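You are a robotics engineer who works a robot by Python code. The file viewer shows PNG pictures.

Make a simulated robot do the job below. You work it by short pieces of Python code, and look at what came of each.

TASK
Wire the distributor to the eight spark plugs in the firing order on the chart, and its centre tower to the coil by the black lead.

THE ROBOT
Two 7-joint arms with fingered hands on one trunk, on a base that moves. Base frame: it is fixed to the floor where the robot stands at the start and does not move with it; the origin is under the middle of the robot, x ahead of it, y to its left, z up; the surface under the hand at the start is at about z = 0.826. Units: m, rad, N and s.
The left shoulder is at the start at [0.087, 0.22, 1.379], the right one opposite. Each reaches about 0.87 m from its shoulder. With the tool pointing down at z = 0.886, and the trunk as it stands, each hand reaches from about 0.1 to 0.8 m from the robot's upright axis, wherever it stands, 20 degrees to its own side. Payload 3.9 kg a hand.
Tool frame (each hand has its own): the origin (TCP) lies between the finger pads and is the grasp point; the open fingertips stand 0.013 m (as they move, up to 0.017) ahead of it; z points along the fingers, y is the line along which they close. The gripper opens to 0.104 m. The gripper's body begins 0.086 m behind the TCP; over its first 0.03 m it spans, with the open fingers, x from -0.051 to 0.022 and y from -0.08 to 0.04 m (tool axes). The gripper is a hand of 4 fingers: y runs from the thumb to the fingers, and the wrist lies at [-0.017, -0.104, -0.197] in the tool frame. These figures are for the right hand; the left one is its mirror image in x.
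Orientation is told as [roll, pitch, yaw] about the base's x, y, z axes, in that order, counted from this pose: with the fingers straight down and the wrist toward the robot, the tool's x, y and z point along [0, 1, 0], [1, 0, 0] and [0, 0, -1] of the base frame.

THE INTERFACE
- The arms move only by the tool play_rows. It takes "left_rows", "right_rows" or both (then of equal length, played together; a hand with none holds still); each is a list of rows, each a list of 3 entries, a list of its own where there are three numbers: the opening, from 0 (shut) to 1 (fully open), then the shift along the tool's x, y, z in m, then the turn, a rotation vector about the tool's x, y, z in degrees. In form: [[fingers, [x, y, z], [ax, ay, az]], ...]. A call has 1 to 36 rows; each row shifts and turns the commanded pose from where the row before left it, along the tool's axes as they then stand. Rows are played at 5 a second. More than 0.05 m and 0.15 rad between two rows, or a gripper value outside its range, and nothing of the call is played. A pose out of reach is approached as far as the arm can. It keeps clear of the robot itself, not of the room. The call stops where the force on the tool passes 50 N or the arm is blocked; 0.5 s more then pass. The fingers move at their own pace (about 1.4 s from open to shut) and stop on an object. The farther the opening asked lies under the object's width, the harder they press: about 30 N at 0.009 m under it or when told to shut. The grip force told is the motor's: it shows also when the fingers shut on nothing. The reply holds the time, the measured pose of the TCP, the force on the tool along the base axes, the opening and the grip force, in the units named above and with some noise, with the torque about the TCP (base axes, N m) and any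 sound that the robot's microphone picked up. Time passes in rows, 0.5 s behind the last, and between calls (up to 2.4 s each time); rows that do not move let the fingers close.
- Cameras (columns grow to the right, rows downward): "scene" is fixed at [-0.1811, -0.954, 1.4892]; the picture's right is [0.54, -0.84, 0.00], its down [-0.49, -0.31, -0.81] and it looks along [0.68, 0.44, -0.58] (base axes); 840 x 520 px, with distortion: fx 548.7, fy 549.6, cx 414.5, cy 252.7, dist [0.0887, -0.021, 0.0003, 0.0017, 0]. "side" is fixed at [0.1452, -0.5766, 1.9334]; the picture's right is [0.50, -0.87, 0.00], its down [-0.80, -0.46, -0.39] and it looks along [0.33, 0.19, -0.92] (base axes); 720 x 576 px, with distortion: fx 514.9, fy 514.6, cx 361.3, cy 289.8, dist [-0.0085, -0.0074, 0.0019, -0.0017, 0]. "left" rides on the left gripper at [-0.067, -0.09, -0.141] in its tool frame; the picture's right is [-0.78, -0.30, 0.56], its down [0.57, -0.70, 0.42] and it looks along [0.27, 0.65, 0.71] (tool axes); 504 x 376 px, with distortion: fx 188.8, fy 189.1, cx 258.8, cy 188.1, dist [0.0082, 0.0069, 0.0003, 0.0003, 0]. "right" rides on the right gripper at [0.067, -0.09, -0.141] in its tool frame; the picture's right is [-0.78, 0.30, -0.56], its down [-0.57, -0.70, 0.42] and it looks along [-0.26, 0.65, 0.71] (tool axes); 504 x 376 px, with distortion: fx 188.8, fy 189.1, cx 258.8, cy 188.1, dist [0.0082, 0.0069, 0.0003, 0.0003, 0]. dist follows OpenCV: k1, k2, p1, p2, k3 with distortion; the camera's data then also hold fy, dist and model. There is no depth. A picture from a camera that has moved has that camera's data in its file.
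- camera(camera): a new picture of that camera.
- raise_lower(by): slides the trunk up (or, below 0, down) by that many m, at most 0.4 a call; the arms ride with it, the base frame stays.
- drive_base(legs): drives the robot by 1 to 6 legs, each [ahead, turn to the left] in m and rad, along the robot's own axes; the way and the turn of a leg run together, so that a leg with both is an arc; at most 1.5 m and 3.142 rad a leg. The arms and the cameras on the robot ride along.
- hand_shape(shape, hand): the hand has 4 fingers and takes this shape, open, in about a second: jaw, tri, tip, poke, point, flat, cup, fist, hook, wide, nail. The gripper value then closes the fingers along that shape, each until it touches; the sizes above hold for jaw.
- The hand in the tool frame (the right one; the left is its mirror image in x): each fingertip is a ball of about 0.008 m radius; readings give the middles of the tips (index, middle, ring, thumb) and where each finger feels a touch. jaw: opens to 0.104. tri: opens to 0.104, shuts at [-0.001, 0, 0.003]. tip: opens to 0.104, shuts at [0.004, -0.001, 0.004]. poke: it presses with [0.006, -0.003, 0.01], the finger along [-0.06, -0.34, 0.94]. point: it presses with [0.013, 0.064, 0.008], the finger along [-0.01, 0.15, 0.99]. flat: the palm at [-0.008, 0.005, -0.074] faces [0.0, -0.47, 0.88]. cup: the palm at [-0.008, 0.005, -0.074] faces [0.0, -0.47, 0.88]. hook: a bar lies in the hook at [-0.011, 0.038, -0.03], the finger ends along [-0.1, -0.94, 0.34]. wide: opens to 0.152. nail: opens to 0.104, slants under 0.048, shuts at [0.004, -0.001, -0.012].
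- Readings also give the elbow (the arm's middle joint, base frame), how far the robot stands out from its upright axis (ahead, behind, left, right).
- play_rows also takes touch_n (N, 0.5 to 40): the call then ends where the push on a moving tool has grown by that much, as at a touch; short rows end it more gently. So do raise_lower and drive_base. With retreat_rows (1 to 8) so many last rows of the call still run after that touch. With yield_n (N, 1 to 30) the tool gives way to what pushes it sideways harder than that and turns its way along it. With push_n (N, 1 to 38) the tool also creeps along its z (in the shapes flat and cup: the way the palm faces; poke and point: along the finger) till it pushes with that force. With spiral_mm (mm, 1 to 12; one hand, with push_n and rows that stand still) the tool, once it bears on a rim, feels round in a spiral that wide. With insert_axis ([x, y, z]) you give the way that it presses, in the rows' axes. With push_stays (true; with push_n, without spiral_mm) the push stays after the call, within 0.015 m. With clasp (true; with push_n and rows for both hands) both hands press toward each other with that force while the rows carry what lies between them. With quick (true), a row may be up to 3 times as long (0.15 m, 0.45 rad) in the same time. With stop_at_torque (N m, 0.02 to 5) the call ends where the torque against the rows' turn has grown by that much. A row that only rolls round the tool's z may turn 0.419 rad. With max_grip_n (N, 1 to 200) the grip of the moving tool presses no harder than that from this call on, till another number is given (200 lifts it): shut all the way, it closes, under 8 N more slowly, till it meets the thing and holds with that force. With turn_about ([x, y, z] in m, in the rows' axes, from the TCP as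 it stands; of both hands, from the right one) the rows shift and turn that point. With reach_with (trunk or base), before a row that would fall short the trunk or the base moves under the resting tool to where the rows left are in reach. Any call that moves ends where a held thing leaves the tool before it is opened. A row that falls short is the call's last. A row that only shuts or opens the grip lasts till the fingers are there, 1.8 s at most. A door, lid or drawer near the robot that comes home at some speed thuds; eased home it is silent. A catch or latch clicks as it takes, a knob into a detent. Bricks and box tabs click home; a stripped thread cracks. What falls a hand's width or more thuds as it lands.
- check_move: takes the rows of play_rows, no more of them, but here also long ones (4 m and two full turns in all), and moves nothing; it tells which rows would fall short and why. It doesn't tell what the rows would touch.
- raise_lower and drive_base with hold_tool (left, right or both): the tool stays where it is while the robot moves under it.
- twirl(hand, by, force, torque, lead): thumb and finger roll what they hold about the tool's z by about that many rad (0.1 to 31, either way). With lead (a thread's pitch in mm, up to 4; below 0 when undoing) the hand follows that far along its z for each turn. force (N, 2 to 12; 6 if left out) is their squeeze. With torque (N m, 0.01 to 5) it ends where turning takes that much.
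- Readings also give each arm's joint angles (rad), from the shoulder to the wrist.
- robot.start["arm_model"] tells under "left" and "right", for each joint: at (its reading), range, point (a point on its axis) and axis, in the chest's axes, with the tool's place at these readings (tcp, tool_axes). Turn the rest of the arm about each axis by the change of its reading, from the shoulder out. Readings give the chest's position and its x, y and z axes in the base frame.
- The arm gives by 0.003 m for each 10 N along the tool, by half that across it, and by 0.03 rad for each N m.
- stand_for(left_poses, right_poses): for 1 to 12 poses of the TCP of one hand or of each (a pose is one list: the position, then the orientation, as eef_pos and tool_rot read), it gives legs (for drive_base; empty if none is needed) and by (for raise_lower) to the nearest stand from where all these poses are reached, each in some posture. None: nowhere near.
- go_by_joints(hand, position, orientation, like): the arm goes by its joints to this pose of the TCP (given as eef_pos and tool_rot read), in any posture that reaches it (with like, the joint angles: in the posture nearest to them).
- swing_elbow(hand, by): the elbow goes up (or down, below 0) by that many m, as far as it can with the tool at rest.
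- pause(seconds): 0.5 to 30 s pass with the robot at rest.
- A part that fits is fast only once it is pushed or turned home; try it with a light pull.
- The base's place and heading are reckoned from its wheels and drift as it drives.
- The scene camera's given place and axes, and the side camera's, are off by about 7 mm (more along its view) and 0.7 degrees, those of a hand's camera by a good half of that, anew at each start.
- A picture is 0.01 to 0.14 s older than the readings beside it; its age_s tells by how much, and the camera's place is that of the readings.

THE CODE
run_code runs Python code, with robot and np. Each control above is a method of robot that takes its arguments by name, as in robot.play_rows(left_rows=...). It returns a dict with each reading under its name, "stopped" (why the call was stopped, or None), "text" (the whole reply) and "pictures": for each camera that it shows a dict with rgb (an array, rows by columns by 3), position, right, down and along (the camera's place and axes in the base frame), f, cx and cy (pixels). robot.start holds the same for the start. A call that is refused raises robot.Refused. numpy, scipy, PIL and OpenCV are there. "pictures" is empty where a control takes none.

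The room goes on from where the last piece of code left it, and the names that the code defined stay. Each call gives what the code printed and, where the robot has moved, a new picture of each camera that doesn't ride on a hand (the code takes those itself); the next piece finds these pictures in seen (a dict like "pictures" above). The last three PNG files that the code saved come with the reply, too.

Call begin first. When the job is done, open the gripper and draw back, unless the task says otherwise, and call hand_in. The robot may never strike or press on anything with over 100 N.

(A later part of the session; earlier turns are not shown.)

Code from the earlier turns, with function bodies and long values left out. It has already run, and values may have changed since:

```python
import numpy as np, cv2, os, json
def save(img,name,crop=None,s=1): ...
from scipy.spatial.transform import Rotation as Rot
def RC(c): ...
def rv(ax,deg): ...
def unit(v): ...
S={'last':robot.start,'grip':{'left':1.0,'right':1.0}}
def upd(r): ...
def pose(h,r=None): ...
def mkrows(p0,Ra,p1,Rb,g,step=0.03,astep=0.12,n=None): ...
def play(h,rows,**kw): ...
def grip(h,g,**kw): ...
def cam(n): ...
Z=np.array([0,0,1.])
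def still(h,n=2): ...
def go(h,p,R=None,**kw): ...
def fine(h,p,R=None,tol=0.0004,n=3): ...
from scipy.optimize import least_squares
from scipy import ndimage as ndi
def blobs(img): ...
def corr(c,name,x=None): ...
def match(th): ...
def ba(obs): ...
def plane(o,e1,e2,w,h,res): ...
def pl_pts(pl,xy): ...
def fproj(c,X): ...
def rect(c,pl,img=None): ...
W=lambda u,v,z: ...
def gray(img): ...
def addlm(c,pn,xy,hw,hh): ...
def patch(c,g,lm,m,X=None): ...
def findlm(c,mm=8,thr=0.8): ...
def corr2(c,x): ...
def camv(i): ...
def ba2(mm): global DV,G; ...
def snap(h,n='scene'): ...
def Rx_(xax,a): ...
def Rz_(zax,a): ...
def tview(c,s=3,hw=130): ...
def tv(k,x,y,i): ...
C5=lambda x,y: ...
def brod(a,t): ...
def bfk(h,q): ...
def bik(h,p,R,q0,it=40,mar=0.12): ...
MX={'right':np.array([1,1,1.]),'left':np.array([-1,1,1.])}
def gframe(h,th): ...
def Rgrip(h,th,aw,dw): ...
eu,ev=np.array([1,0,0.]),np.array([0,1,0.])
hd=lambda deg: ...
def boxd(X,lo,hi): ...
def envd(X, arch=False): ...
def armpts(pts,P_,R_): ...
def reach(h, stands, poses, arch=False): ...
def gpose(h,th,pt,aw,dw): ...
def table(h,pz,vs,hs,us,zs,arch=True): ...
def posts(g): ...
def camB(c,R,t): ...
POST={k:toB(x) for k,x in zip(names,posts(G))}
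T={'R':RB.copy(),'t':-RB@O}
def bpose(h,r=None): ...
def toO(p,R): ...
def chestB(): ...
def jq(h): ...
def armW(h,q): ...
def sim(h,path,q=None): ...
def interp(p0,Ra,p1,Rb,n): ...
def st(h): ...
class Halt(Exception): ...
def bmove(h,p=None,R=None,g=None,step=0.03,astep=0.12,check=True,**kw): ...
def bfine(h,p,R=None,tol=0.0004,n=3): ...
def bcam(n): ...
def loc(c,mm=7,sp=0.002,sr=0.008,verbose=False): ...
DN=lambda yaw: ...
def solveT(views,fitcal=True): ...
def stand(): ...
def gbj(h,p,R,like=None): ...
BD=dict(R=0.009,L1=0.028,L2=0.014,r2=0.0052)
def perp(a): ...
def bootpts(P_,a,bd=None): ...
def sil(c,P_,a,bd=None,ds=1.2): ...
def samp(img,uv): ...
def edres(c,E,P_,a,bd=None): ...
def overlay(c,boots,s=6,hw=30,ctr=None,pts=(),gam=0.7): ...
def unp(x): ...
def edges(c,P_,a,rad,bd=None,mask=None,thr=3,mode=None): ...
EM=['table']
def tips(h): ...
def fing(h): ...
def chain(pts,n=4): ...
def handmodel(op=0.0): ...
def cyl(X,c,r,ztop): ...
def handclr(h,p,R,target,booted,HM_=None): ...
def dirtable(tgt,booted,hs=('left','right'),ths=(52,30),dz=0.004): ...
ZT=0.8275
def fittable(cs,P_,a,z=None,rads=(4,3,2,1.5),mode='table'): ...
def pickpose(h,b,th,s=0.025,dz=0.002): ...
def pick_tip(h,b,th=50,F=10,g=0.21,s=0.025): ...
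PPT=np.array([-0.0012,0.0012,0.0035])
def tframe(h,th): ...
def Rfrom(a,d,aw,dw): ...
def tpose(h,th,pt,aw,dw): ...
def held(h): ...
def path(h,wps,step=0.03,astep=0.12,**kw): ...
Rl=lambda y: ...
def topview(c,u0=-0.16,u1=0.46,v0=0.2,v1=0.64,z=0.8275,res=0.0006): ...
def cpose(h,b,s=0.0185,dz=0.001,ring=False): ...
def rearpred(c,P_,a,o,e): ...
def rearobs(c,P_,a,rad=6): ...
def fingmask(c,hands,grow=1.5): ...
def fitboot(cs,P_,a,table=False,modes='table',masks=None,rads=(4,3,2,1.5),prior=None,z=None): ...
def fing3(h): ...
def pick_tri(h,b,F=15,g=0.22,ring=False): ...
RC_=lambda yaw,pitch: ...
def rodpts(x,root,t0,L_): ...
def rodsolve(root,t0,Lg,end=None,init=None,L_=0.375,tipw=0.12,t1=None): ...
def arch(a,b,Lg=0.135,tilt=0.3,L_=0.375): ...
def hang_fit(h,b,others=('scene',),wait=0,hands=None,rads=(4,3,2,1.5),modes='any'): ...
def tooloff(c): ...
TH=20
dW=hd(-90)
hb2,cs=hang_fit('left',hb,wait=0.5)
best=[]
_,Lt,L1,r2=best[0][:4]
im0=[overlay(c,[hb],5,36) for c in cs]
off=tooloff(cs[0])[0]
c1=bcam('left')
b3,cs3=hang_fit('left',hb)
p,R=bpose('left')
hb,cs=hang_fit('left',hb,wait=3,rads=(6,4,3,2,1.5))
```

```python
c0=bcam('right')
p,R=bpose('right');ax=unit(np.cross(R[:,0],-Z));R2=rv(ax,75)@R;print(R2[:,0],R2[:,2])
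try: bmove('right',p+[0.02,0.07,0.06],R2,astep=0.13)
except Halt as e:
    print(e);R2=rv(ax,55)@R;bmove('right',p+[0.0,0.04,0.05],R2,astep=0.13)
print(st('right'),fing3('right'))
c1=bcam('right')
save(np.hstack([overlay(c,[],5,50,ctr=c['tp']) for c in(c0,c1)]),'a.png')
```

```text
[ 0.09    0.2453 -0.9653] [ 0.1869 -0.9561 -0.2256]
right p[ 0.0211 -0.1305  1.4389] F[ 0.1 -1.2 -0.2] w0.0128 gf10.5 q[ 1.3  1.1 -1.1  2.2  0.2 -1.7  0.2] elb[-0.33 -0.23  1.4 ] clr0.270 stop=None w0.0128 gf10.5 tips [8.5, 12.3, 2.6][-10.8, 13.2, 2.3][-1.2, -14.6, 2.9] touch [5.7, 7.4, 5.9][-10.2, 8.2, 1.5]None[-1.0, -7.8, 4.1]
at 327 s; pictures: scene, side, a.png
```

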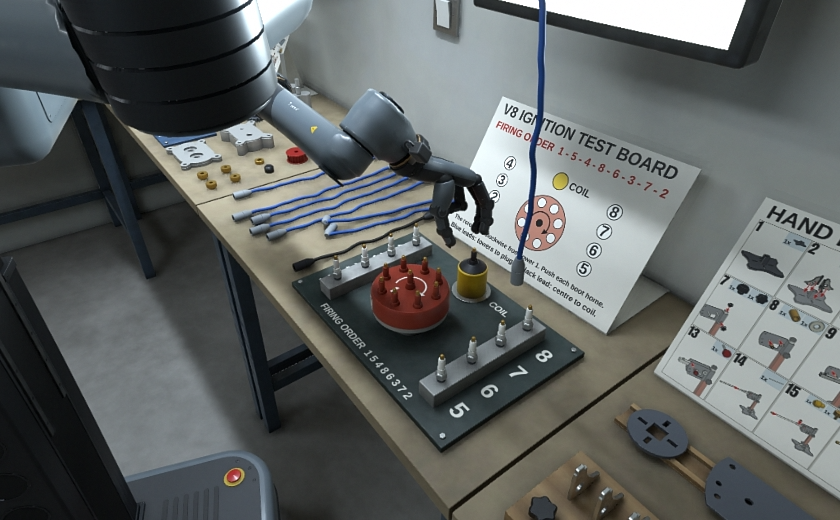

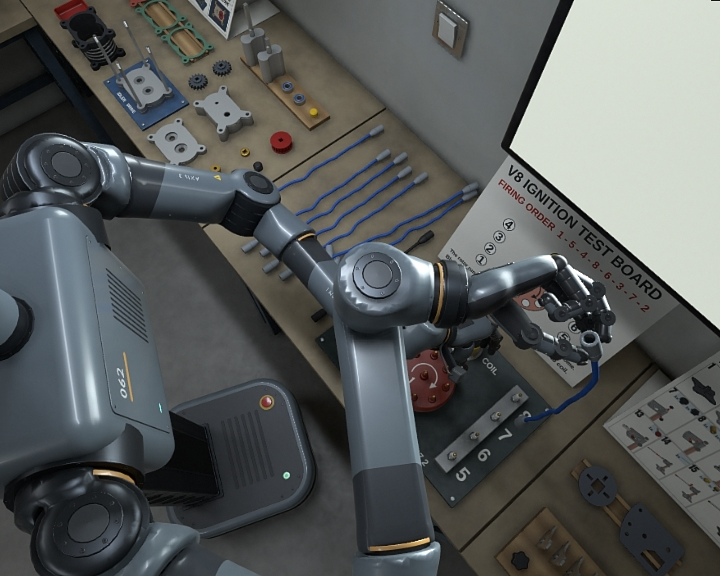

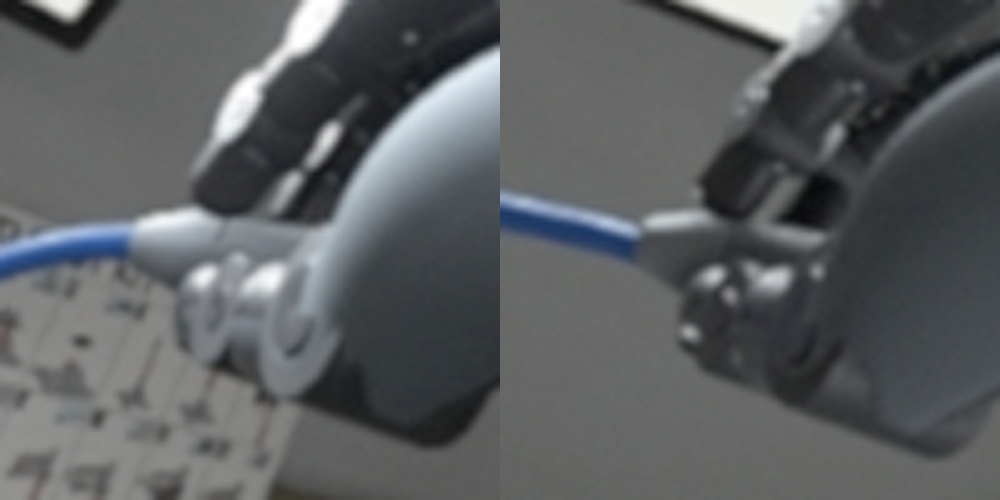

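```python
def maps(c):
    f=c['rgb'].astype(np.float32);m=f.mean(2);ch=(f[...,2]-f[...,0])/(m+20)
    blue=np.clip((ch-0.3)/0.3,0,1);gr=np.exp(-0.5*((ch-0.09)/0.06)**2)*np.clip((m-45)/30,0,1)*np.clip((215-m)/20,0,1)*np.clip(1-((f[...,1]-(f[...,0]+f[...,2])/2)/(m+20)-0.01)/0.03,0,1)
    return cv2.GaussianBlur(blue,(0,0),0.7),cv2.GaussianBlur(gr.astype(np.float32),(0,0),0.7)
def findhang(cs,guess,rng_=(0.06,0.06,0.04),a=-Z,res=0.003):
    g=np.stack(np.meshgrid(*[np.arange(-r,r+1e-6,res) for r in rng_],indexing='ij'),-1).reshape(-1,3)+guess;sc_=np.zeros(len(g))
    for c in cs:
        bl,gr=maps(c);H,Wd=bl.shape
        def look(M,off):
            uv=np.round(fproj(c,g+off)).astype(int);ok=(uv[:,0]>=0)&(uv[:,0]<Wd)&(uv[:,1]>=0)&(uv[:,1]<H);return np.where(ok,M[np.clip(uv[:,1],0,H-1),np.clip(uv[:,0],0,Wd-1)],0)
        s=(look(bl,-a*0.046)+look(bl,-a*0.052))*1.0
        sd_=unit(np.cross(a,guess-c['position']))
        s=s+sum(look(gr,-a*k+sd_*w)-look(bl,-a*k+sd_*w) for k,w in[(0.005,0.005),(0.005,-0.005),(0.018,0),(0.028,0.005),(0.028,-0.005),(0.034,0)])/3
        sc_+=s
    i=sc_.argmax();return (g[i],a),sc_[i]/len(cs)
p,R=bpose('right');guess=p+[0.02,-0.03,-0.43]
cs=[loc(bcam('left')),bcam('scene'),bcam('side')]
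hb,s_=findhang(cs,guess);print(hb,s_)
hb=fitboot(cs,*hb,modes='any',rads=(3,2,1.5),prior=[.02,.02,.02,.1,.1]);print(hb,S['fit'])
TH=32;p,R=tpose('left',TH,hb[0]+0.021*Z,-Z,dW);print(reach('left',[stand()],[(p,R)])[0])
save(np.hstack([overlay(c,[hb],5,30) for c in cs]),'a.png')
```

```text
(array([ 0.0441, -0.1875,  1.0109]), array([-0., -0., -1.])) 3.16965659459432
(array([ 0.0459, -0.1881,  1.0098]), array([ 0.0026, -0.0262, -0.9997])) [(116, 0.34, True), (58, 0.24, True), (30, 0.27, True)]
[[0.3439]]
at 329 s; pictures: a.png
```

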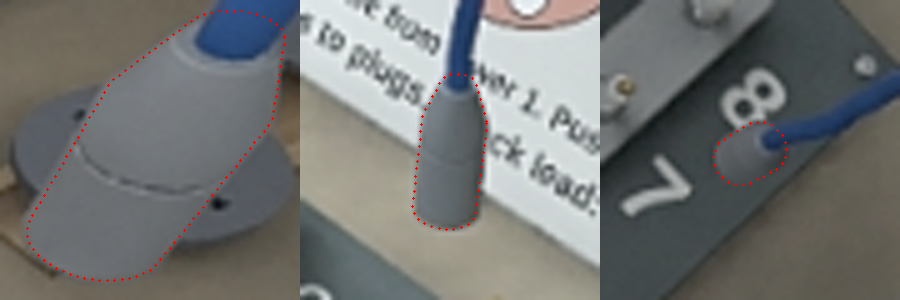

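```python
def refind(h,hb,others=('scene',),wait=0,r=0.015,hands=None):
    if wait: upd(robot.pause(seconds=wait))
    cs=[bcam(h)]+[bcam(n) for n in others];cs=[loc(c) if c['name'] in('left','right') else c for c in cs]
    b,s_=findhang(cs,hb[0],(r,r,r),a=hb[1],res=0.002)
    b=fitboot(cs,*b,modes='any',masks=[fingmask(c,hands or [h]) for c in cs],rads=(3,2,1.5),prior=[.02,.02,.02,.1,.1]);return b,cs,s_
def pregrab(h,hb,d,th=32,others=('scene',),s=0.021,rigid=False):
    p,R=tpose(h,th,hb[0]-s*hb[1],hb[1] if rigid else -Z,d)
    path(h,[(p-0.04*d,R)],0.025)
    for i in range(5):
        b,cs,s_=refind(h,hb,others,wait=0.7);dd=np.linalg.norm(b[0]-hb[0]);hb=b
        if dd<0.0012 and i>0: break
    print('hang',hb,round(s_,2),S['fit'],'moved',round(dd,4),i,'nlm',cs[0]['nlm']);return hb,cs
def grab(h,hb,cs,d,th=32,s=0.021,F=12,rigid=False):
    off=tooloff(cs[0])[0];p,R=tpose(h,th,hb[0]-s*hb[1]-off,hb[1] if rigid else -Z,d)
    bmove(h,p-0.01*d,R,step=0.015);bfine(h,p,R,tol=0.0008,n=2);c1=bcam(h)
    grip(h,0.0,max_grip_n=F);still(h,2);print(fing3(h));return c1
hb,cs=pregrab('left',hb,dW);im=[overlay(c,[hb],5,36) for c in cs]
c1=grab('left',hb,cs,dW);im.append(overlay(loc(c1),[hb],5,36))
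c2=[bcam('left'),bcam('scene')];im+=[overlay(c,[],5,36,ctr=hb[0]+0.02*Z) for c in c2]
print(fing3('right'))
save(np.hstack(im),'a.png',s=0.8)
```

```text
hang (array([ 0.0449, -0.192 ,  1.01  ]), array([ 0.0026, -0.0539, -0.9985])) 3.27 [(65, 0.28, True), (59, 0.21, True)] moved 0.0002 1 nlm 31
w0.0116 gf12.1 tips [-7.6, 11.4, 3.7][11.0, 9.0, 4.0][0.0, -15.0, 1.3] touch [-7.0, 7.1, 1.7][7.1, 5.5, 6.5]None[-0.3, -10.0, 2.2]
w0.0119 gf10.6 tips [7.7, 11.7, 3.7][-10.8, 13.2, 2.3][-1.2, -14.6, 2.9] touch [5.9, 6.7, 6.0][-10.0, 8.3, 1.8]None[-0.9, -7.9, 4.8]
at 337 s; pictures: scene, side, a.png
```

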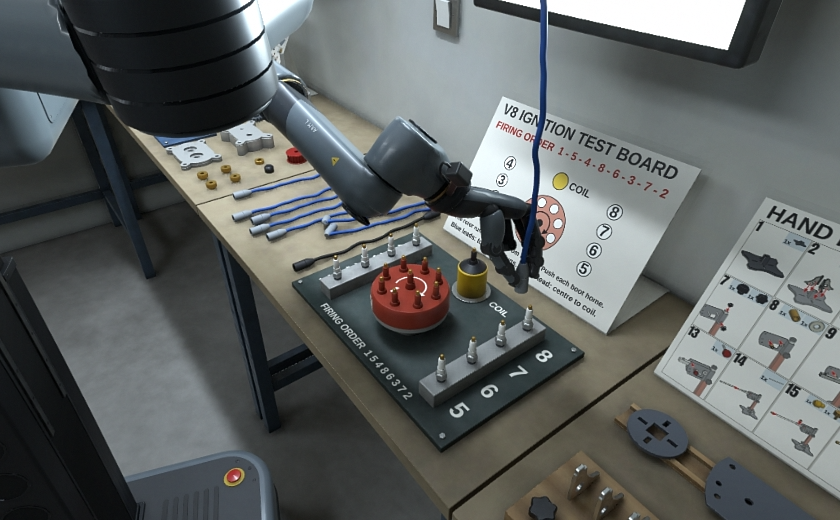

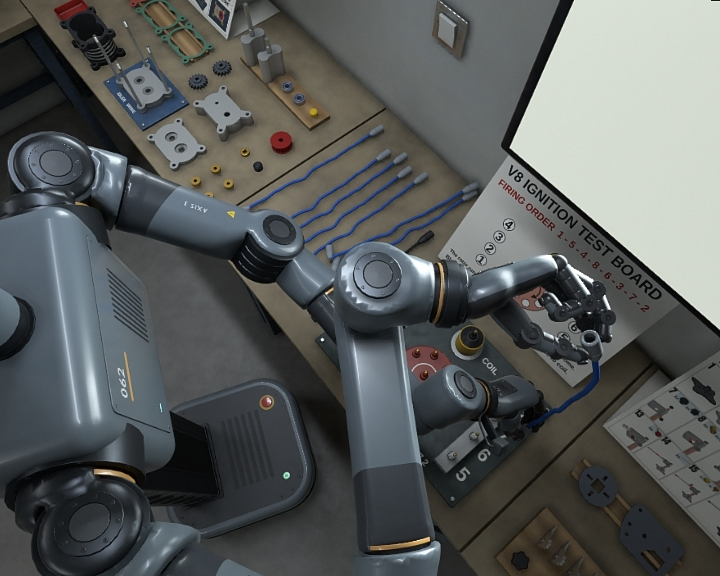

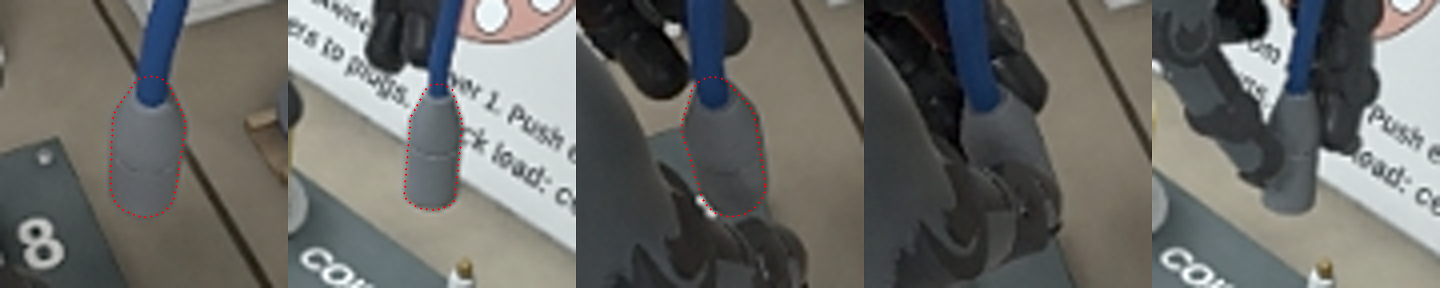

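```python
def move2(pl,Rl,pr,Rr,step=0.025,astep=0.1):
    tg={'left':(np.array(pl,float),Rl),'right':(np.array(pr,float),Rr)};n=1
    for h,(p,R) in tg.items():
        p0,Ra=bpose(h);n=max(n,len(mkrows(p0,Ra,p,R,0,step,astep)))
        qs,e,cl=sim(h,interp(p0,Ra,p,R,6))
        if cl<0.005: raise Halt(f'not moved: {h} clearance {cl:.3f}')
    rows={h+'_rows':mkrows(*pose(h),*toO(p,R),S['grip'][h],n=n) for h,(p,R) in tg.items()}
    t=robot.check_move(**rows)['text'].split('\n')[0]
    if 'every row' not in t: raise Halt('not moved: '+t)
    r=upd(robot.play_rows(**rows))
    if r['stopped']: raise Halt(r['stopped'])
    return r
IH={}
def truetool(c):
    c0=camB(corr(c['raw'],c['name']),T['R'],T['t']);dR=RC(c).T@RC(c0);return c['position']+dR@(c['tp']-c0['position']),dR@c['tR']
def inhand(h,others=('scene',),rads=(3,2,1.5),prior=[.002,.002,.002,.15,.15],hands=None):
    cs=[bcam(h)]+[bcam(n) for n in others];cs=[loc(c) if c['name'] in('left','right') else c for c in cs]
    p,R=truetool(cs[0]);b=(p+R@IH[h][0],R@IH[h][1])
    b=fitboot(cs,*b,modes='any',masks=[fingmask(c,hands or [h],0.5) for c in cs],rads=rads,prior=prior)
    IH[h]=(R.T@(b[0]-p),R.T@b[1]);a=IH[h][1]*MX[h]
    print(f"{h} boot {b[0].round(4)} axis {b[1].round(3)} theta {np.degrees(np.arctan2(-a[0],a[2])):.1f} ytilt {np.degrees(np.arcsin(a[1])):.1f} mid {((IH[h][0]-0.021*IH[h][1])*MX[h]*1000).round(1)}",S['fit'],[c.get('nlm') for c in cs])
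    return b,cs
a_,d_=tframe('left',28);IH['left']=(PPT*MX['left']+0.021*a_,a_)
b,cs=inhand('left');im=[overlay(c,[b],5,36) for c in cs]
def bootpose(h,P_,d=None,aw=-Z):
    # tool pose that puts the held boot's mouth at P_ with its axis along aw
    p,R=bpose(h);a=IH[h][1]
    if d is None:
        w=np.cross(R@a,aw);s=np.linalg.norm(w);R2=(Rot.from_rotvec(w/s*np.arctan2(s,(R@a)@aw)).as_matrix() if s>1e-9 else np.eye(3))@R
    else:
        y=np.array([0,1.,0]);R2=Rfrom(a,np.cross(y,a)*(1 if h=='right' else -1),aw,d)
    return np.array(P_,float)-R2@IH[h][0],R2
pl,Rl=bootpose('left',POST['t5']+[0,0,0.035],hd(-90))
pr,Rr=bpose('right');Rr=rv(ax,-45)@Rr
move2(pl,Rl,[0.03,-0.21,1.33],Rr);print(st('left'),fing3('left'));print(st('right'),fing3('right'))
b,cs=inhand('left');im+=[overlay(c,[b],5,36,pts=[POST['t5']]) for c in cs]
save(np.hstack(im),'a.png')
```

```text
left boot [ 0.0407 -0.1952  1.0105] axis [-0.128 -0.135 -0.983] theta 24.3 ytilt -7.6 mid [-1.4  0.2  4. ] [(11, 0.02, False), (27, 0.02, False)] [27, None]
left p[ 0.0449 -0.0183  0.9955] F[-0.3  0.6 -0.1] w0.0115 gf11.9 q[ 0.9  0.4 -1.4  1.6  0.  -1.2  2.1] elb[-0.08  0.42  1.2 ] clr0.138 stop=None w0.0115 gf11.9 tips [-7.6, 11.4, 3.7][11.0, 9.0, 4.0][0.0, -15.0, 1.3] touch [-5.9, 7.0, 1.3][8.8, 5.3, 6.9]None[-0.4, -10.2, 2.3]
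right p[ 0.031  -0.2091  1.3282] F[ 0.3 -0.4  0.1] w0.0119 gf10.6 q[ 0.8  1.3 -0.7  2.2  0.3 -1.3  0.8] elb[-0.43 -0.26  1.34] clr0.278 stop=None w0.0119 gf10.6 tips [7.7, 11.7, 3.7][-10.8, 13.2, 2.3][0.0, -13.0, 1.4] touch [5.7, 6.9, 5.8][-9.9, 8.4, 1.8]None[-1.0, -8.3, 3.9]
left boot [ 0.0439 -0.0209  0.9723] axis [-0.008 -0.042 -0.999] theta 22.1 ytilt -7.7 mid [ 1.5 -0.8  4.4] [(12, 0.3, False), (25, 0.03, False)] [37, None]
at 339 s; pictures: scene, side, a.png
```

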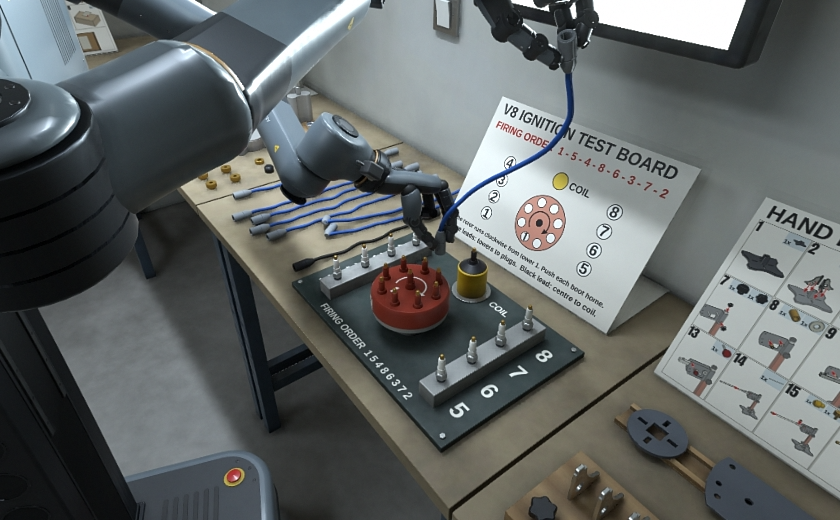

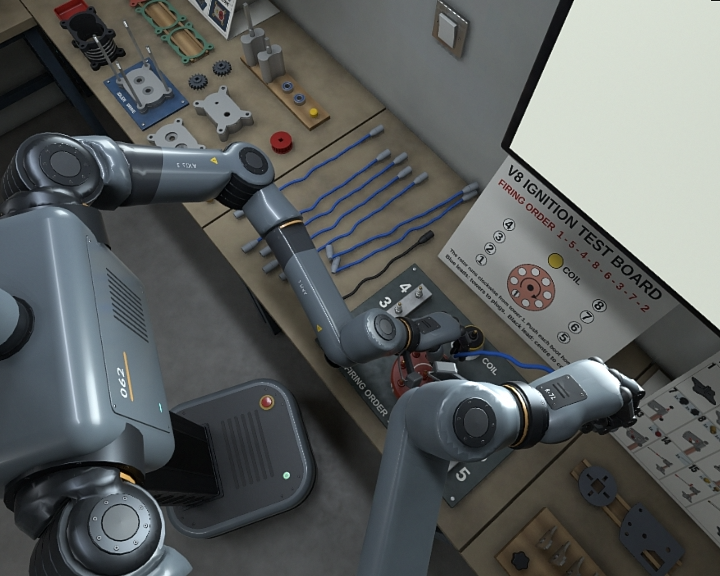

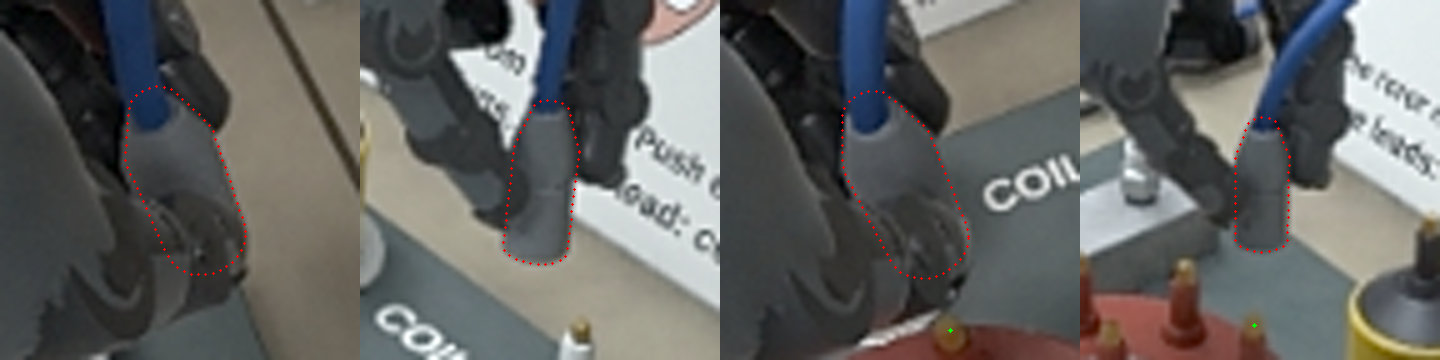

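```python
def fingmask(c,hands,grow=1.0,ref=None):
    cir=[]
    for h in hands:
        p,R=truetool(c) if c.get('name')==h else bpose(h);t=np.array(S['last'][h+'_fingertips'])*MX[h];op=-t[3,1]-0.0145
        sp=chain([(t[3],.008),((0.002,-0.024-op*.8,-0.0163),.0105),((0.0035,-0.034-op*.4,-0.0506),.013),((0.003,-0.025,-0.085),.017)],6)
        for i in(0,1):
            if t[i,2]>-0.02: sp+=chain([(t[i],.008),(t[i]+[0.001,0.0105,-0.014],.009),(t[i]+[0.002,0.02,-0.036],.0105)],4)
        sp=np.array(sp);X=p+(sp[:,:3]*MX[h])@R.T;cir.append(np.c_[X,sp[:,3]])
    if not cir: return None
    cir=np.vstack(cir);uv=fproj(c,cir[:,:3]);dist=np.linalg.norm(cir[:,:3]-c['position'],axis=1);dep=(cir[:,:3]-c['position'])@c['along'];rr=cir[:,3]*c['f']*np.sqrt(dist/np.abs(dep))/dep+grow;k=dep>0.02
    if ref is not None:
        # only fingers on the camera's side of the boot's axis can hide it
        w=c['position']-ref[0];w=unit(w-(w@ref[1])*ref[1]);k&=(cir[:,:3]-ref[0])@w>0.002
    if not k.any(): return None
    return lambda e:(np.linalg.norm(e[:,None]-uv[k][None],axis=2)<rr[k][None]).any(1)
def edges(c,P_,a,rad,bd=None,mask=None,thr=2.0,mode=None):
    mode=mode or EM[0]
    i0,i1,t,pt,n=sil(c,P_,a,bd);s=np.arange(-rad,rad+.01,0.25);img=c['rgb'].astype(np.float32)
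    pr=samp(img,pt[:,None]+s[None,:,None]*n[:,None]);H,Wd=img.shape[:2]
    if mode=='table':
        ch=np.minimum(100*(pr[...,2]-pr[...,0])/(pr.mean(2)+20),20);g=-ndi.gaussian_filter1d(ch,2,axis=1,order=1,mode='nearest')*4
    else:
        d=ndi.gaussian_filter1d(pr,2,axis=1,order=1,mode='nearest')*4;g=np.sqrt((d.mean(2))**2+2*(d[...,2]-d[...,0])**2)
    gw=g*np.exp(-0.5*(s/(1.2*rad))**2);k=gw.argmax(1);ar=np.arange(len(k));ok=(k>0)&(k<len(s)-1)&(g[ar,k]>thr)
    for _ in range(4):
        k=np.clip(k,1,len(s)-2);k=k+(g[ar,k+1]>g[ar,k])*1-(g[ar,k-1]>g[ar,k])*1
    ok&=(k>0)&(k<len(s)-1);k=np.clip(k,1,len(s)-2);den=g[ar,k-1]-2*g[ar,k]+g[ar,k+1];sub=np.clip(0.5*(g[ar,k-1]-g[ar,k+1])/np.where(den<-1e-6,den,-1e9),-.5,.5)
    e=pt+(s[k]+0.25*sub)[:,None]*n;ok&=(e[:,0]>2)&(e[:,0]<Wd-3)&(e[:,1]>2)&(e[:,1]<H-3)
    if mask is not None: ok&=~mask(e)
    return i0[ok],i1[ok],t[ok],e[ok],n[ok]
def fitboot(cs,P_,a,table=False,modes='table',masks=None,rads=(4,3,2,1.5),prior=None,z=None,extra=None):
    modes=[modes]*len(cs) if isinstance(modes,str) else modes;masks=masks or [None]*len(cs);e1,e2=perp(a);M=P_-a*0.021
    def mk(x):
        if table: aa=unit(rv(Z,np.degrees(x[3]))@(a*[1,1,0]));m=M+x[:3];m[2]=ZT if z is None else z
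        else: aa=unit(a+x[3]*e1+x[4]*e2);m=M+x[:3]
        return m+aa*0.021,aa
    x=np.zeros(5);sg=np.array(prior or [.02,.02,.02,.3,.3])
    for rad in rads:
        b=mk(x);E=[];RO=[]
        for c,md,mk_ in zip(cs,modes,masks):
            e=edges(c,*b,rad,mask=mk_,mode=md);k=~((e[0]>=96)&(e[1]>=96));E.append(tuple(v[k] for v in e));ro=rearobs(c,*b,rad+2)
            RO.append(None if ro is None or(mk_ is not None and mk_((ro[0]+ro[1]*ro[2])[None])[0]) else ro)
        def f(x):
            b=mk(x);r=[(edres(c,e,*b)+0.15)/0.45 for c,e in zip(cs,E)]+[np.full(6,(rearpred(c,*b,ro[0],ro[1])-ro[2])/0.5) for c,ro in zip(cs,RO) if ro is not None]
            if extra: r.append(extra(b))
            return np.r_[np.concatenate(r),np.tile(x/sg/2,4)]
        x=least_squares(f,x,loss='cauchy',x_scale=np.array([.001]*3+[.05]*2)).x
    b=mk(x);S['fit']=[(len(e[0]),round(float(np.median(abs(edres(c,e,*b)))),2) if len(e[0]) else None,ro is not None) for c,e,ro in zip(cs,E,RO)]
    return b
def inhand(h,others=('scene',),rads=(3,2,1.5),prior=[.003,.003,.003,.2,.2],cs=None):
    if cs is None: cs=[bcam(h)]+[bcam(n) for n in others];cs=[loc(c) if c['name'] in('left','right') else c for c in cs]
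    p,R=truetool(cs[0]);b=(p+R@IH[h][0],R@IH[h][1]);tp=p+np.array(S['last'][h+'_fingertips'])[[0,1,3]]@R.T
    def extra(b):
        w=tp-b[0];return np.tile((np.linalg.norm(w-np.outer(w@b[1],b[1]),axis=1)-0.0142)/0.0015,3)
    b=fitboot(cs,*b,modes='any',masks=[fingmask(c,[h],0.7,b) for c in cs],rads=rads,prior=prior,extra=extra)
    IH[h]=(R.T@(b[0]-p),R.T@b[1]);a=IH[h][1]*MX[h];S['b']=b
    print(f"{h} boot {b[0].round(4)} axis {b[1].round(3)} theta {np.degrees(np.arctan2(-a[0],a[2])):.1f} ytilt {np.degrees(np.arcsin(a[1])):.1f} mid {((IH[h][0]-0.021*IH[h][1])*MX[h]*1000).round(1)}",S['fit'],[c.get('nlm') for c in cs],(extra(b)[:3]*1.5).round(1))
    return b,cs
def servo(h,b,P_,aw=-Z,step=0.01):
    # move so that the boot measured as b comes to P_ with axis aw
    p,R=bpose(h);w=np.cross(b[1],aw);s=np.linalg.norm(w);dR=Rot.from_rotvec(w/max(s,1e-9)*np.arctan2(s,b[1]@aw)).as_matrix()
    p2=P_+dR@(p-b[0]);bmove(h,p2,dR@R,step=step,check=False)
b,cs=inhand('left',('scene','right'));im=[overlay(c,[b],5,36,pts=[POST['t5']]) for c in cs]
servo('left',b,POST['t5']+[0,0,0.009])
b,cs=inhand('left',('scene','right'));im2=[overlay(c,[b],5,36,pts=[POST['t5']]) for c in cs]
print(POST['t5'],fing3('right'))
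save(np.vstack([np.hstack(im),np.hstack(im2)]),'a.png')
```

```text
left boot [ 0.0446 -0.0199  0.9722] axis [ 0.023 -0.005 -1.   ] theta 24.2 ytilt -5.9 mid [ 1.2 -0.8  4.4] [(40, 0.33, True), (40, 0.16, True), (0, None, False)] [37, None, 16] [-1.2  1.   0.4]
left boot [ 0.0432 -0.0191  0.945 ] axis [-0.005 -0.006 -1.   ] theta 23.7 ytilt -6.4 mid [ 0.9 -0.8  2.4] [(35, 0.23, True), (38, 0.18, True), (0, None, False)] [35, None, 16] [-0.5  0.4  0. ]
[ 0.0443 -0.0184  0.9354] w0.0119 gf10.9 tips [7.7, 11.7, 3.7][-10.6, 14.2, 4.0][0.0, -13.0, 1.4] touch [6.2, 6.2, 5.4][-9.5, 7.4, 2.5]None[-0.9, -7.5, 4.7]
at 341 s; pictures: scene, side, a.png
```

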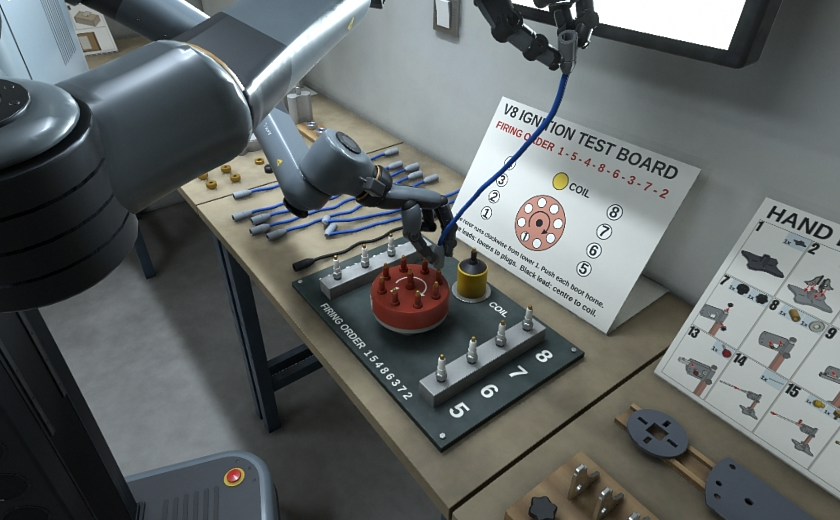

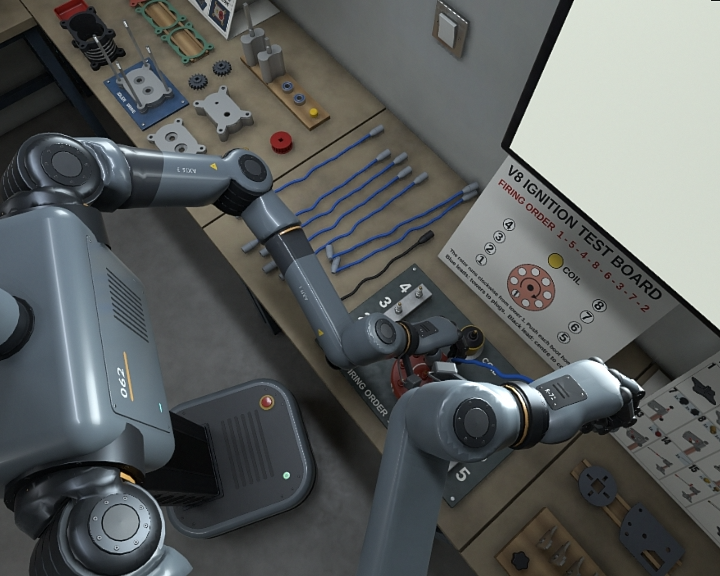

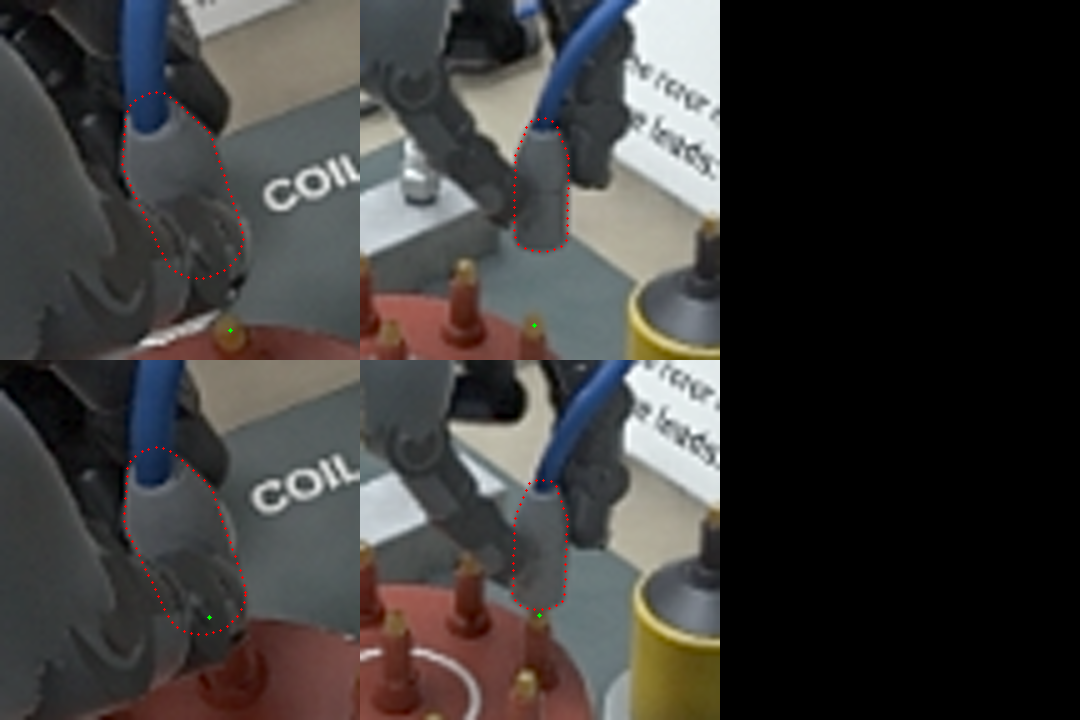

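```python
pr,Rr=bpose('right');bmove('right',pr+[0,0.02,-0.04],Rr)
b,cs=inhand('left')
servo('left',b,POST['t5']+[0,0,0.007])
b,cs=inhand('left')
p0,R=bpose('left');P0=b[0].copy()
def down(h,dz,tn,lat=(0,0),step=0.002):
    p,R=bpose(h);r=play(h,mkrows(*toO(p,R),*toO(p+[lat[0],lat[1],-dz],R),S['grip'][h],step),touch_n=tn)
    hd_=[l for l in r['text'].split('\n') if l.startswith('heard')];p1,_=bpose(h)
    print('dz %.4f'%(p1-p)[2],'F',(T['R']@r[h+'_force']).round(1),hd_,fing3(h));return r
lat=(POST['t5']-b[0])[:2]
down('left',0.001,4,lat);down('left',0.016,4)
b,cs=inhand('left');im=[overlay(c,[b],5,36,pts=[POST['t5']]) for c in cs]
down('left',0.012,4)
b,cs=inhand('left');im+=[overlay(c,[b],5,36,pts=[POST['t5']]) for c in cs]
save(np.hstack(im),'a.png')
```

```text
left boot [ 0.0435 -0.0188  0.9444] axis [-0.019 -0.012 -1.   ] theta 23.5 ytilt -7.2 mid [ 0.7 -0.9  2. ] [(34, 0.29, True), (39, 0.15, True)] [36, None] [-0.2  0.3 -0.1]
left boot [ 0.0436 -0.0183  0.9422] axis [-0.004  0.006 -1.   ] theta 23.8 ytilt -6.8 mid [0.6 0.3 3.6] [(40, 0.32, True), (37, 0.23, True)] [36, None] [-1.7 -0.3  1.3]
dz -0.0019 F [-0.   0.4  0. ] [] w0.0115 gf12.6 tips [-7.6, 11.4, 3.7][11.0, 9.0, 4.0][0.0, -15.0, 1.3] touch [-5.6, 7.1, 2.4][8.4, 3.6, 5.4]None[0.1, -9.8, 2.0]
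STOPPED stopped in row 9 (left hand): the force on the tool changed by as much as was asked; the commanded pose now lies on the row's line, as far along as the tool got
dz -0.0133 F [ 1.  -0.2  1.3] [] w0.011 gf11.8 tips [-7.6, 11.4, 3.7][10.9, 8.5, 3.0][0.0, -15.0, 1.3] touch [-6.1, 6.5, 2.5][8.6, 4.2, 5.9]None[-0.4, -9.7, 1.8]
left boot [ 0.0442 -0.0187  0.9271] axis [-0.022  0.009 -1.   ] theta 23.8 ytilt -8.1 mid [ 0.5 -2.   2.6] [(35, 0.26, True), (38, 0.17, True)] [35, None] [ 0.5  0.9 -1.1]
STOPPED stopped in row 4 (left hand): the force on the tool changed by as much as was asked; the commanded pose now lies on the row's line, as far along as the tool got
dz -0.0014 F [0.1 0.4 0.1] [] w0.0108 gf12.2 tips [-7.6, 11.4, 3.7][10.8, 8.7, 2.7][-0.2, -15.8, 2.8] touch [-5.8, 7.2, 2.6][7.4, 4.0, 6.4]None[-0.9, -9.3, 2.9]
left boot [ 0.0442 -0.0188  0.9255] axis [-0.023  0.012 -1.   ] theta 24.2 ytilt -8.0 mid [ 0.6 -1.7  3.4] [(36, 0.25, True), (38, 0.21, True)] [35, None] [ 0.   1.1 -0.2]
at 347 s; pictures: scene, side, a.png
```

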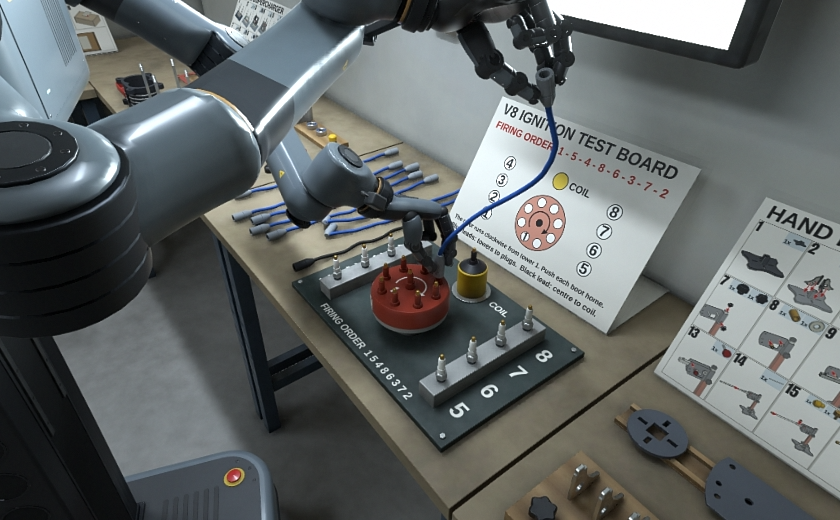

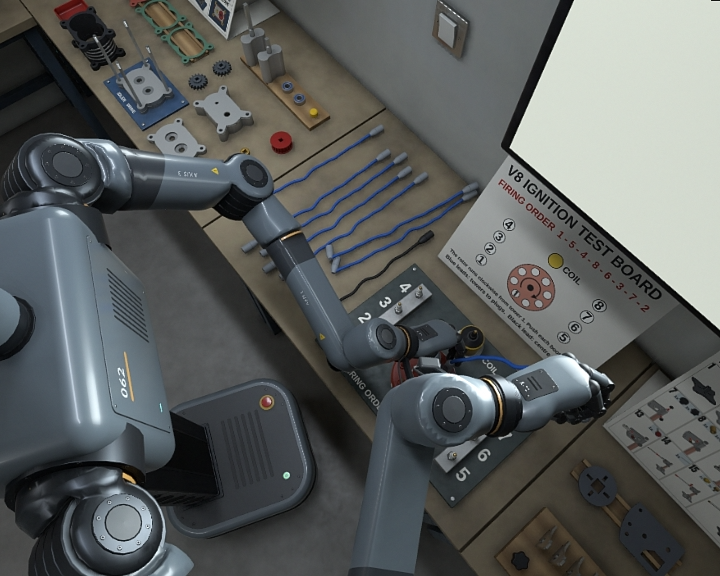

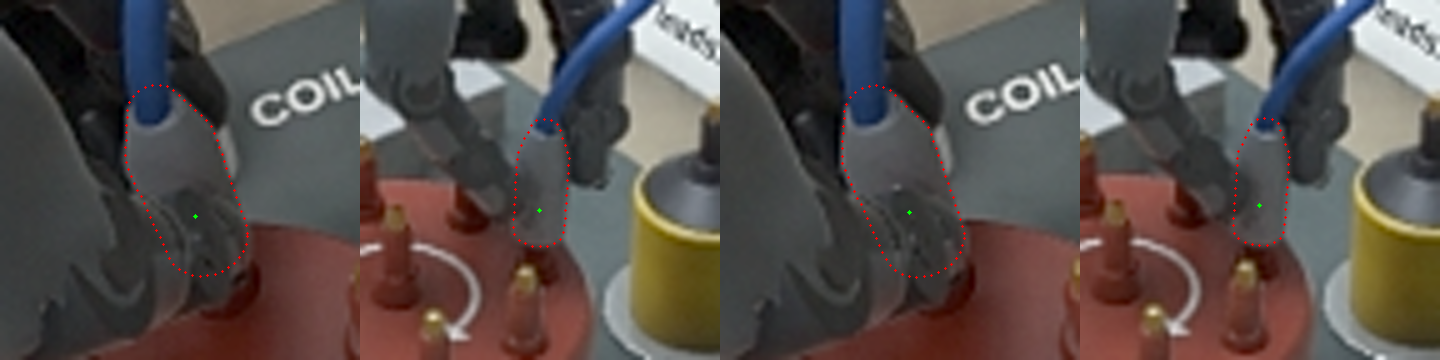

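```python
grip('left',0.0,max_grip_n=22)
r=down('left',0.012,15,step=0.001)
b,cs=inhand('left');im=[overlay(c,[b],5,36,pts=[POST['t5']]) for c in cs]
print(r['text'][-200:])
save(np.hstack(im),'a.png')
```

```text
dz -0.0044 F [ 1.2  2.  12.5] [] w0.009 gf21.8 tips [-7.6, 11.4, 3.7][10.8, 8.7, 2.7][0.7, -14.2, 1.7] touch [-6.5, 7.0, 2.3][7.3, 5.2, 8.4]None[-0.5, -8.9, 2.9]
left boot [ 0.0441 -0.0187  0.9224] axis [-0.046 -0.004 -0.999] theta 23.5 ytilt -9.8 mid [0.6 0.1 2.1] [(42, 0.3, True), (38, 0.23, True)] [35, None] [-1.2 -0.4 -0.1]
ng: [0.065, -0.1474, -0.707]
stands out: [0.662, 0.235, 0.337, 0.54]
chest position: [0.0647, -0.1493, 1.373]
chest axes: [[0.7597, -0.6502, 0.0014], [0.6502, 0.7597, -0.0005], [-0.0008, 0.0013, 1.0]]
at 351 s; pictures: scene, side, a.png
```

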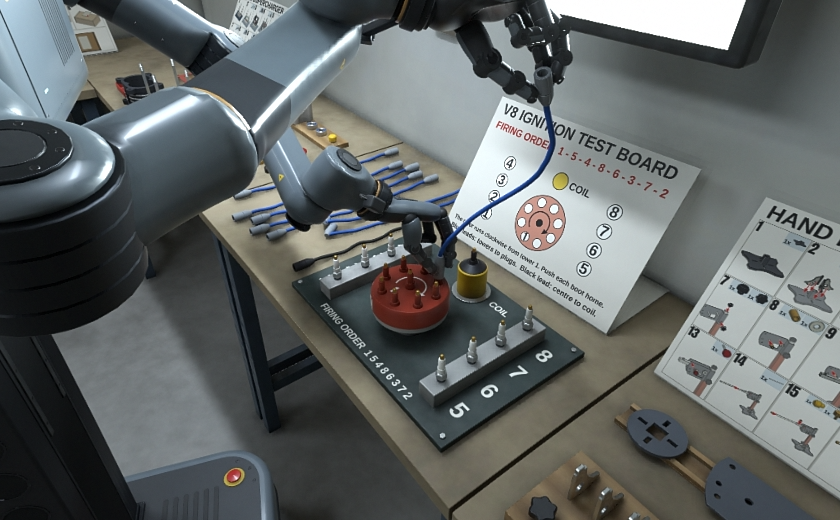

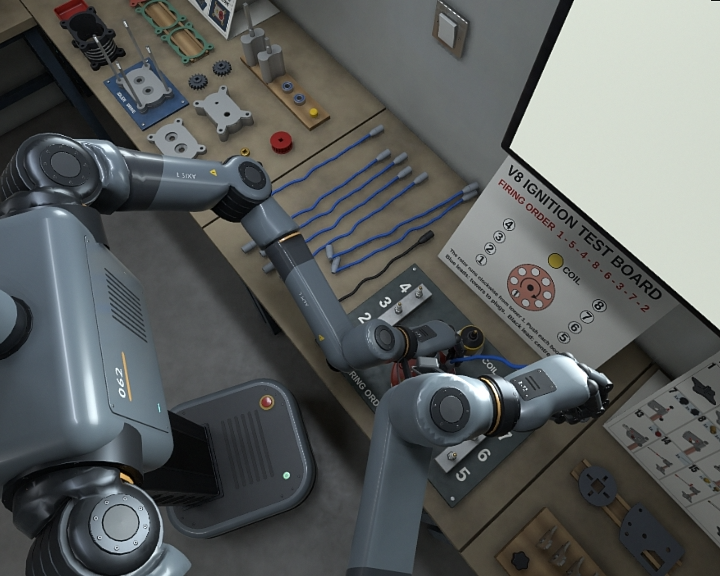

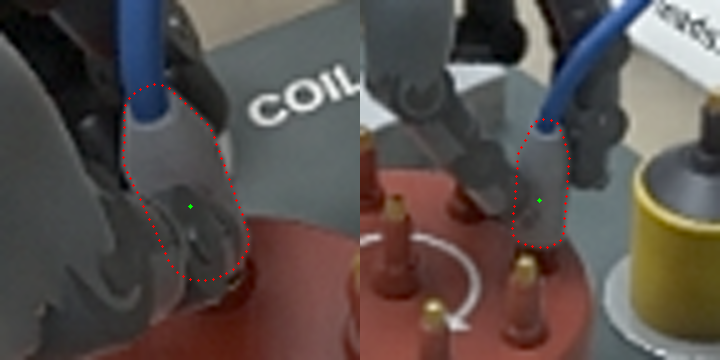

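```python
for i in range(3):
    r=down('left',0.004,10,step=0.001)
    b,cs=inhand('left')
    if 'heard' in r['text']: break
im=[overlay(c,[b],5,36,pts=[POST['t5']]) for c in cs]
save(np.hstack(im),'a.png')
```

```text
dz -0.0051 F [ 0.5  2.5 10.8] ['heard: snap'] w0.0089 gf22.2 tips [-7.6, 11.4, 3.7][11.1, 9.1, 3.1][0.7, -14.2, 1.7] touch [-5.8, 7.3, 1.5][7.8, 5.3, 9.5]None[-0.6, -8.7, 3.4]
left boot [ 0.0438 -0.0187  0.9183] axis [-0.046 -0.008 -0.999] theta 23.1 ytilt -9.9 mid [ 2.3 -0.8  1.3] [(47, 0.33, True), (37, 0.25, True)] [35, None] [-0.8  1.8 -1. ]
at 353 s; pictures: scene, side, a.png
```

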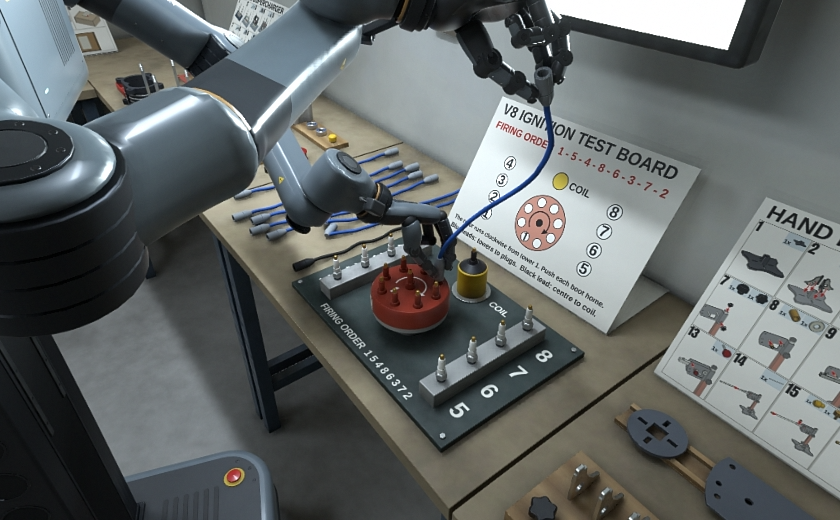

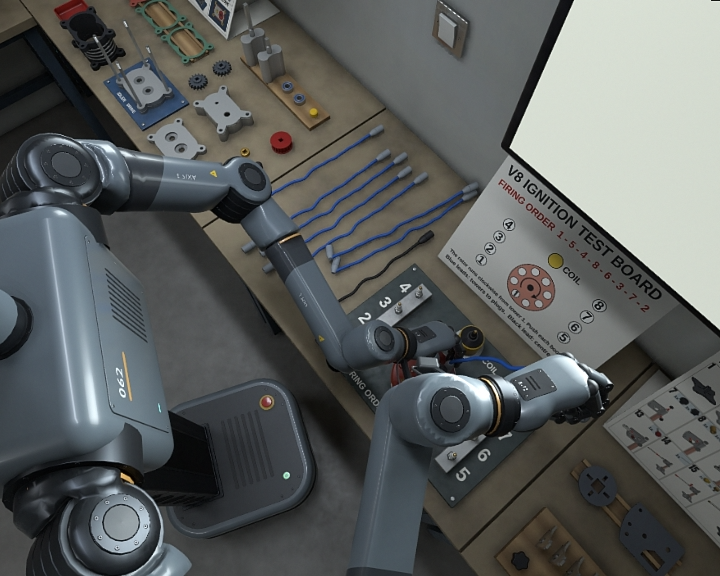

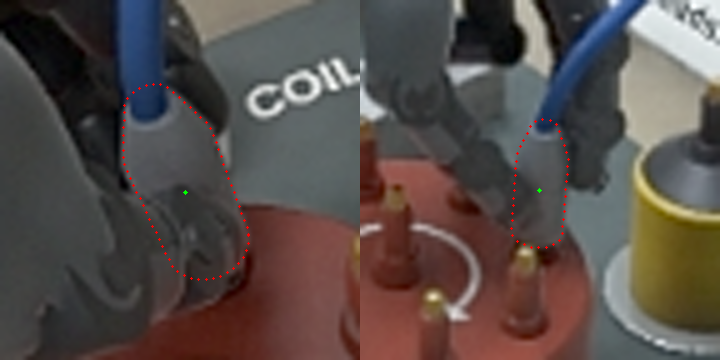

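```python
r=down('left',0.003,10,step=0.001);b,cs=inhand('left')
def unload(h,to=0.0):
    for i in range(3):
        F=(T['R']@S['last'][h+'_force']);d=(F-[0,0,to])*np.array([0.00035,0.00035,0.00055])
        if np.linalg.norm(F-[0,0,to])<1.5: break
        p,R=bpose(h);play(h,mkrows(*toO(p,R),*toO(p+d,R),S['grip'][h],0.004))
    return (T['R']@S['last'][h+'_force']).round(1)
print(unload('left'));b,cs=inhand('left')
print('pull',unload('left',-4));b,cs=inhand('left')
print(unload('left'))
grip('left',0.25);p,R=bpose('left')
path('left',[(p-0.03*R[:,2]+0.004*ev,R),(p+[0,0.07,0.08],R)],0.012);print(st('left'),fing3('right'))
cs=[loc(bcam('left')),bcam('scene')];bb=fitboot(cs,POST['t5']-[0,0,0.017],-Z,modes='any',rads=(2,1.5));print(bb,S['fit'])
save(np.hstack([overlay(c,[bb],6,36) for c in cs]),'a.png')
```

```text
dz -0.0015 F [-1.5  4.2 16.1] [] w0.009 gf21.8 tips [-8.2, 11.1, 3.7][10.8, 7.1, 2.9][0.7, -14.2, 1.7] touch [-6.1, 6.9, 1.9][7.6, 4.5, 8.9]None[-0.2, -10.4, 2.9]
left boot [ 0.0445 -0.0186  0.9176] axis [-0.011 -0.013 -1.   ] theta 23.0 ytilt -7.9 mid [2.9 0.3 1.7] [(48, 0.24, True), (36, 0.35, True)] [35, None] [-2.1  0.1  0.4]
[-0.5 -1.  -0.1]
left boot [ 0.0442 -0.0187  0.9174] axis [-0.017 -0.017 -1.   ] theta 22.4 ytilt -7.8 mid [1.6 0.4 1.1] [(43, 0.16, True), (37, 0.27, True)] [36, None] [-0.1 -0.9  0.6]
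pull [-2.4  1.3 -6.1]
left boot [ 0.0443 -0.0186  0.9173] axis [-0.017 -0.024 -1.   ] theta 21.8 ytilt -7.8 mid [ 0.5 -2.9  3.6] [(43, 0.27, True), (37, 0.2, True)] [35, None] [ 0.6  2.1 -1.7]
[ 1.2 -0.6 -0.3]
left p[0.0438 0.0532 1.0215] F[-0.2 -0.5  0.8] w0.0258 gf0.1 q[ 0.8  0.7 -1.4  1.9  0.  -1.3  2.1] elb[-0.08  0.49  1.21] clr0.165 stop=None w0.012 gf10.4 tips [7.7, 11.7, 3.7][-10.4, 12.9, 3.1][0.0, -13.0, 1.4] touch [5.3, 6.9, 6.1][-10.4, 8.5, 1.2]None[-1.4, -7.7, 4.0]
(array([ 0.0438, -0.0183,  0.917 ]), array([-0.0469, -0.0353, -0.9983])) [(53, 0.25, True), (48, 0.26, True)]
at 364 s; pictures: scene, side, a.png
```

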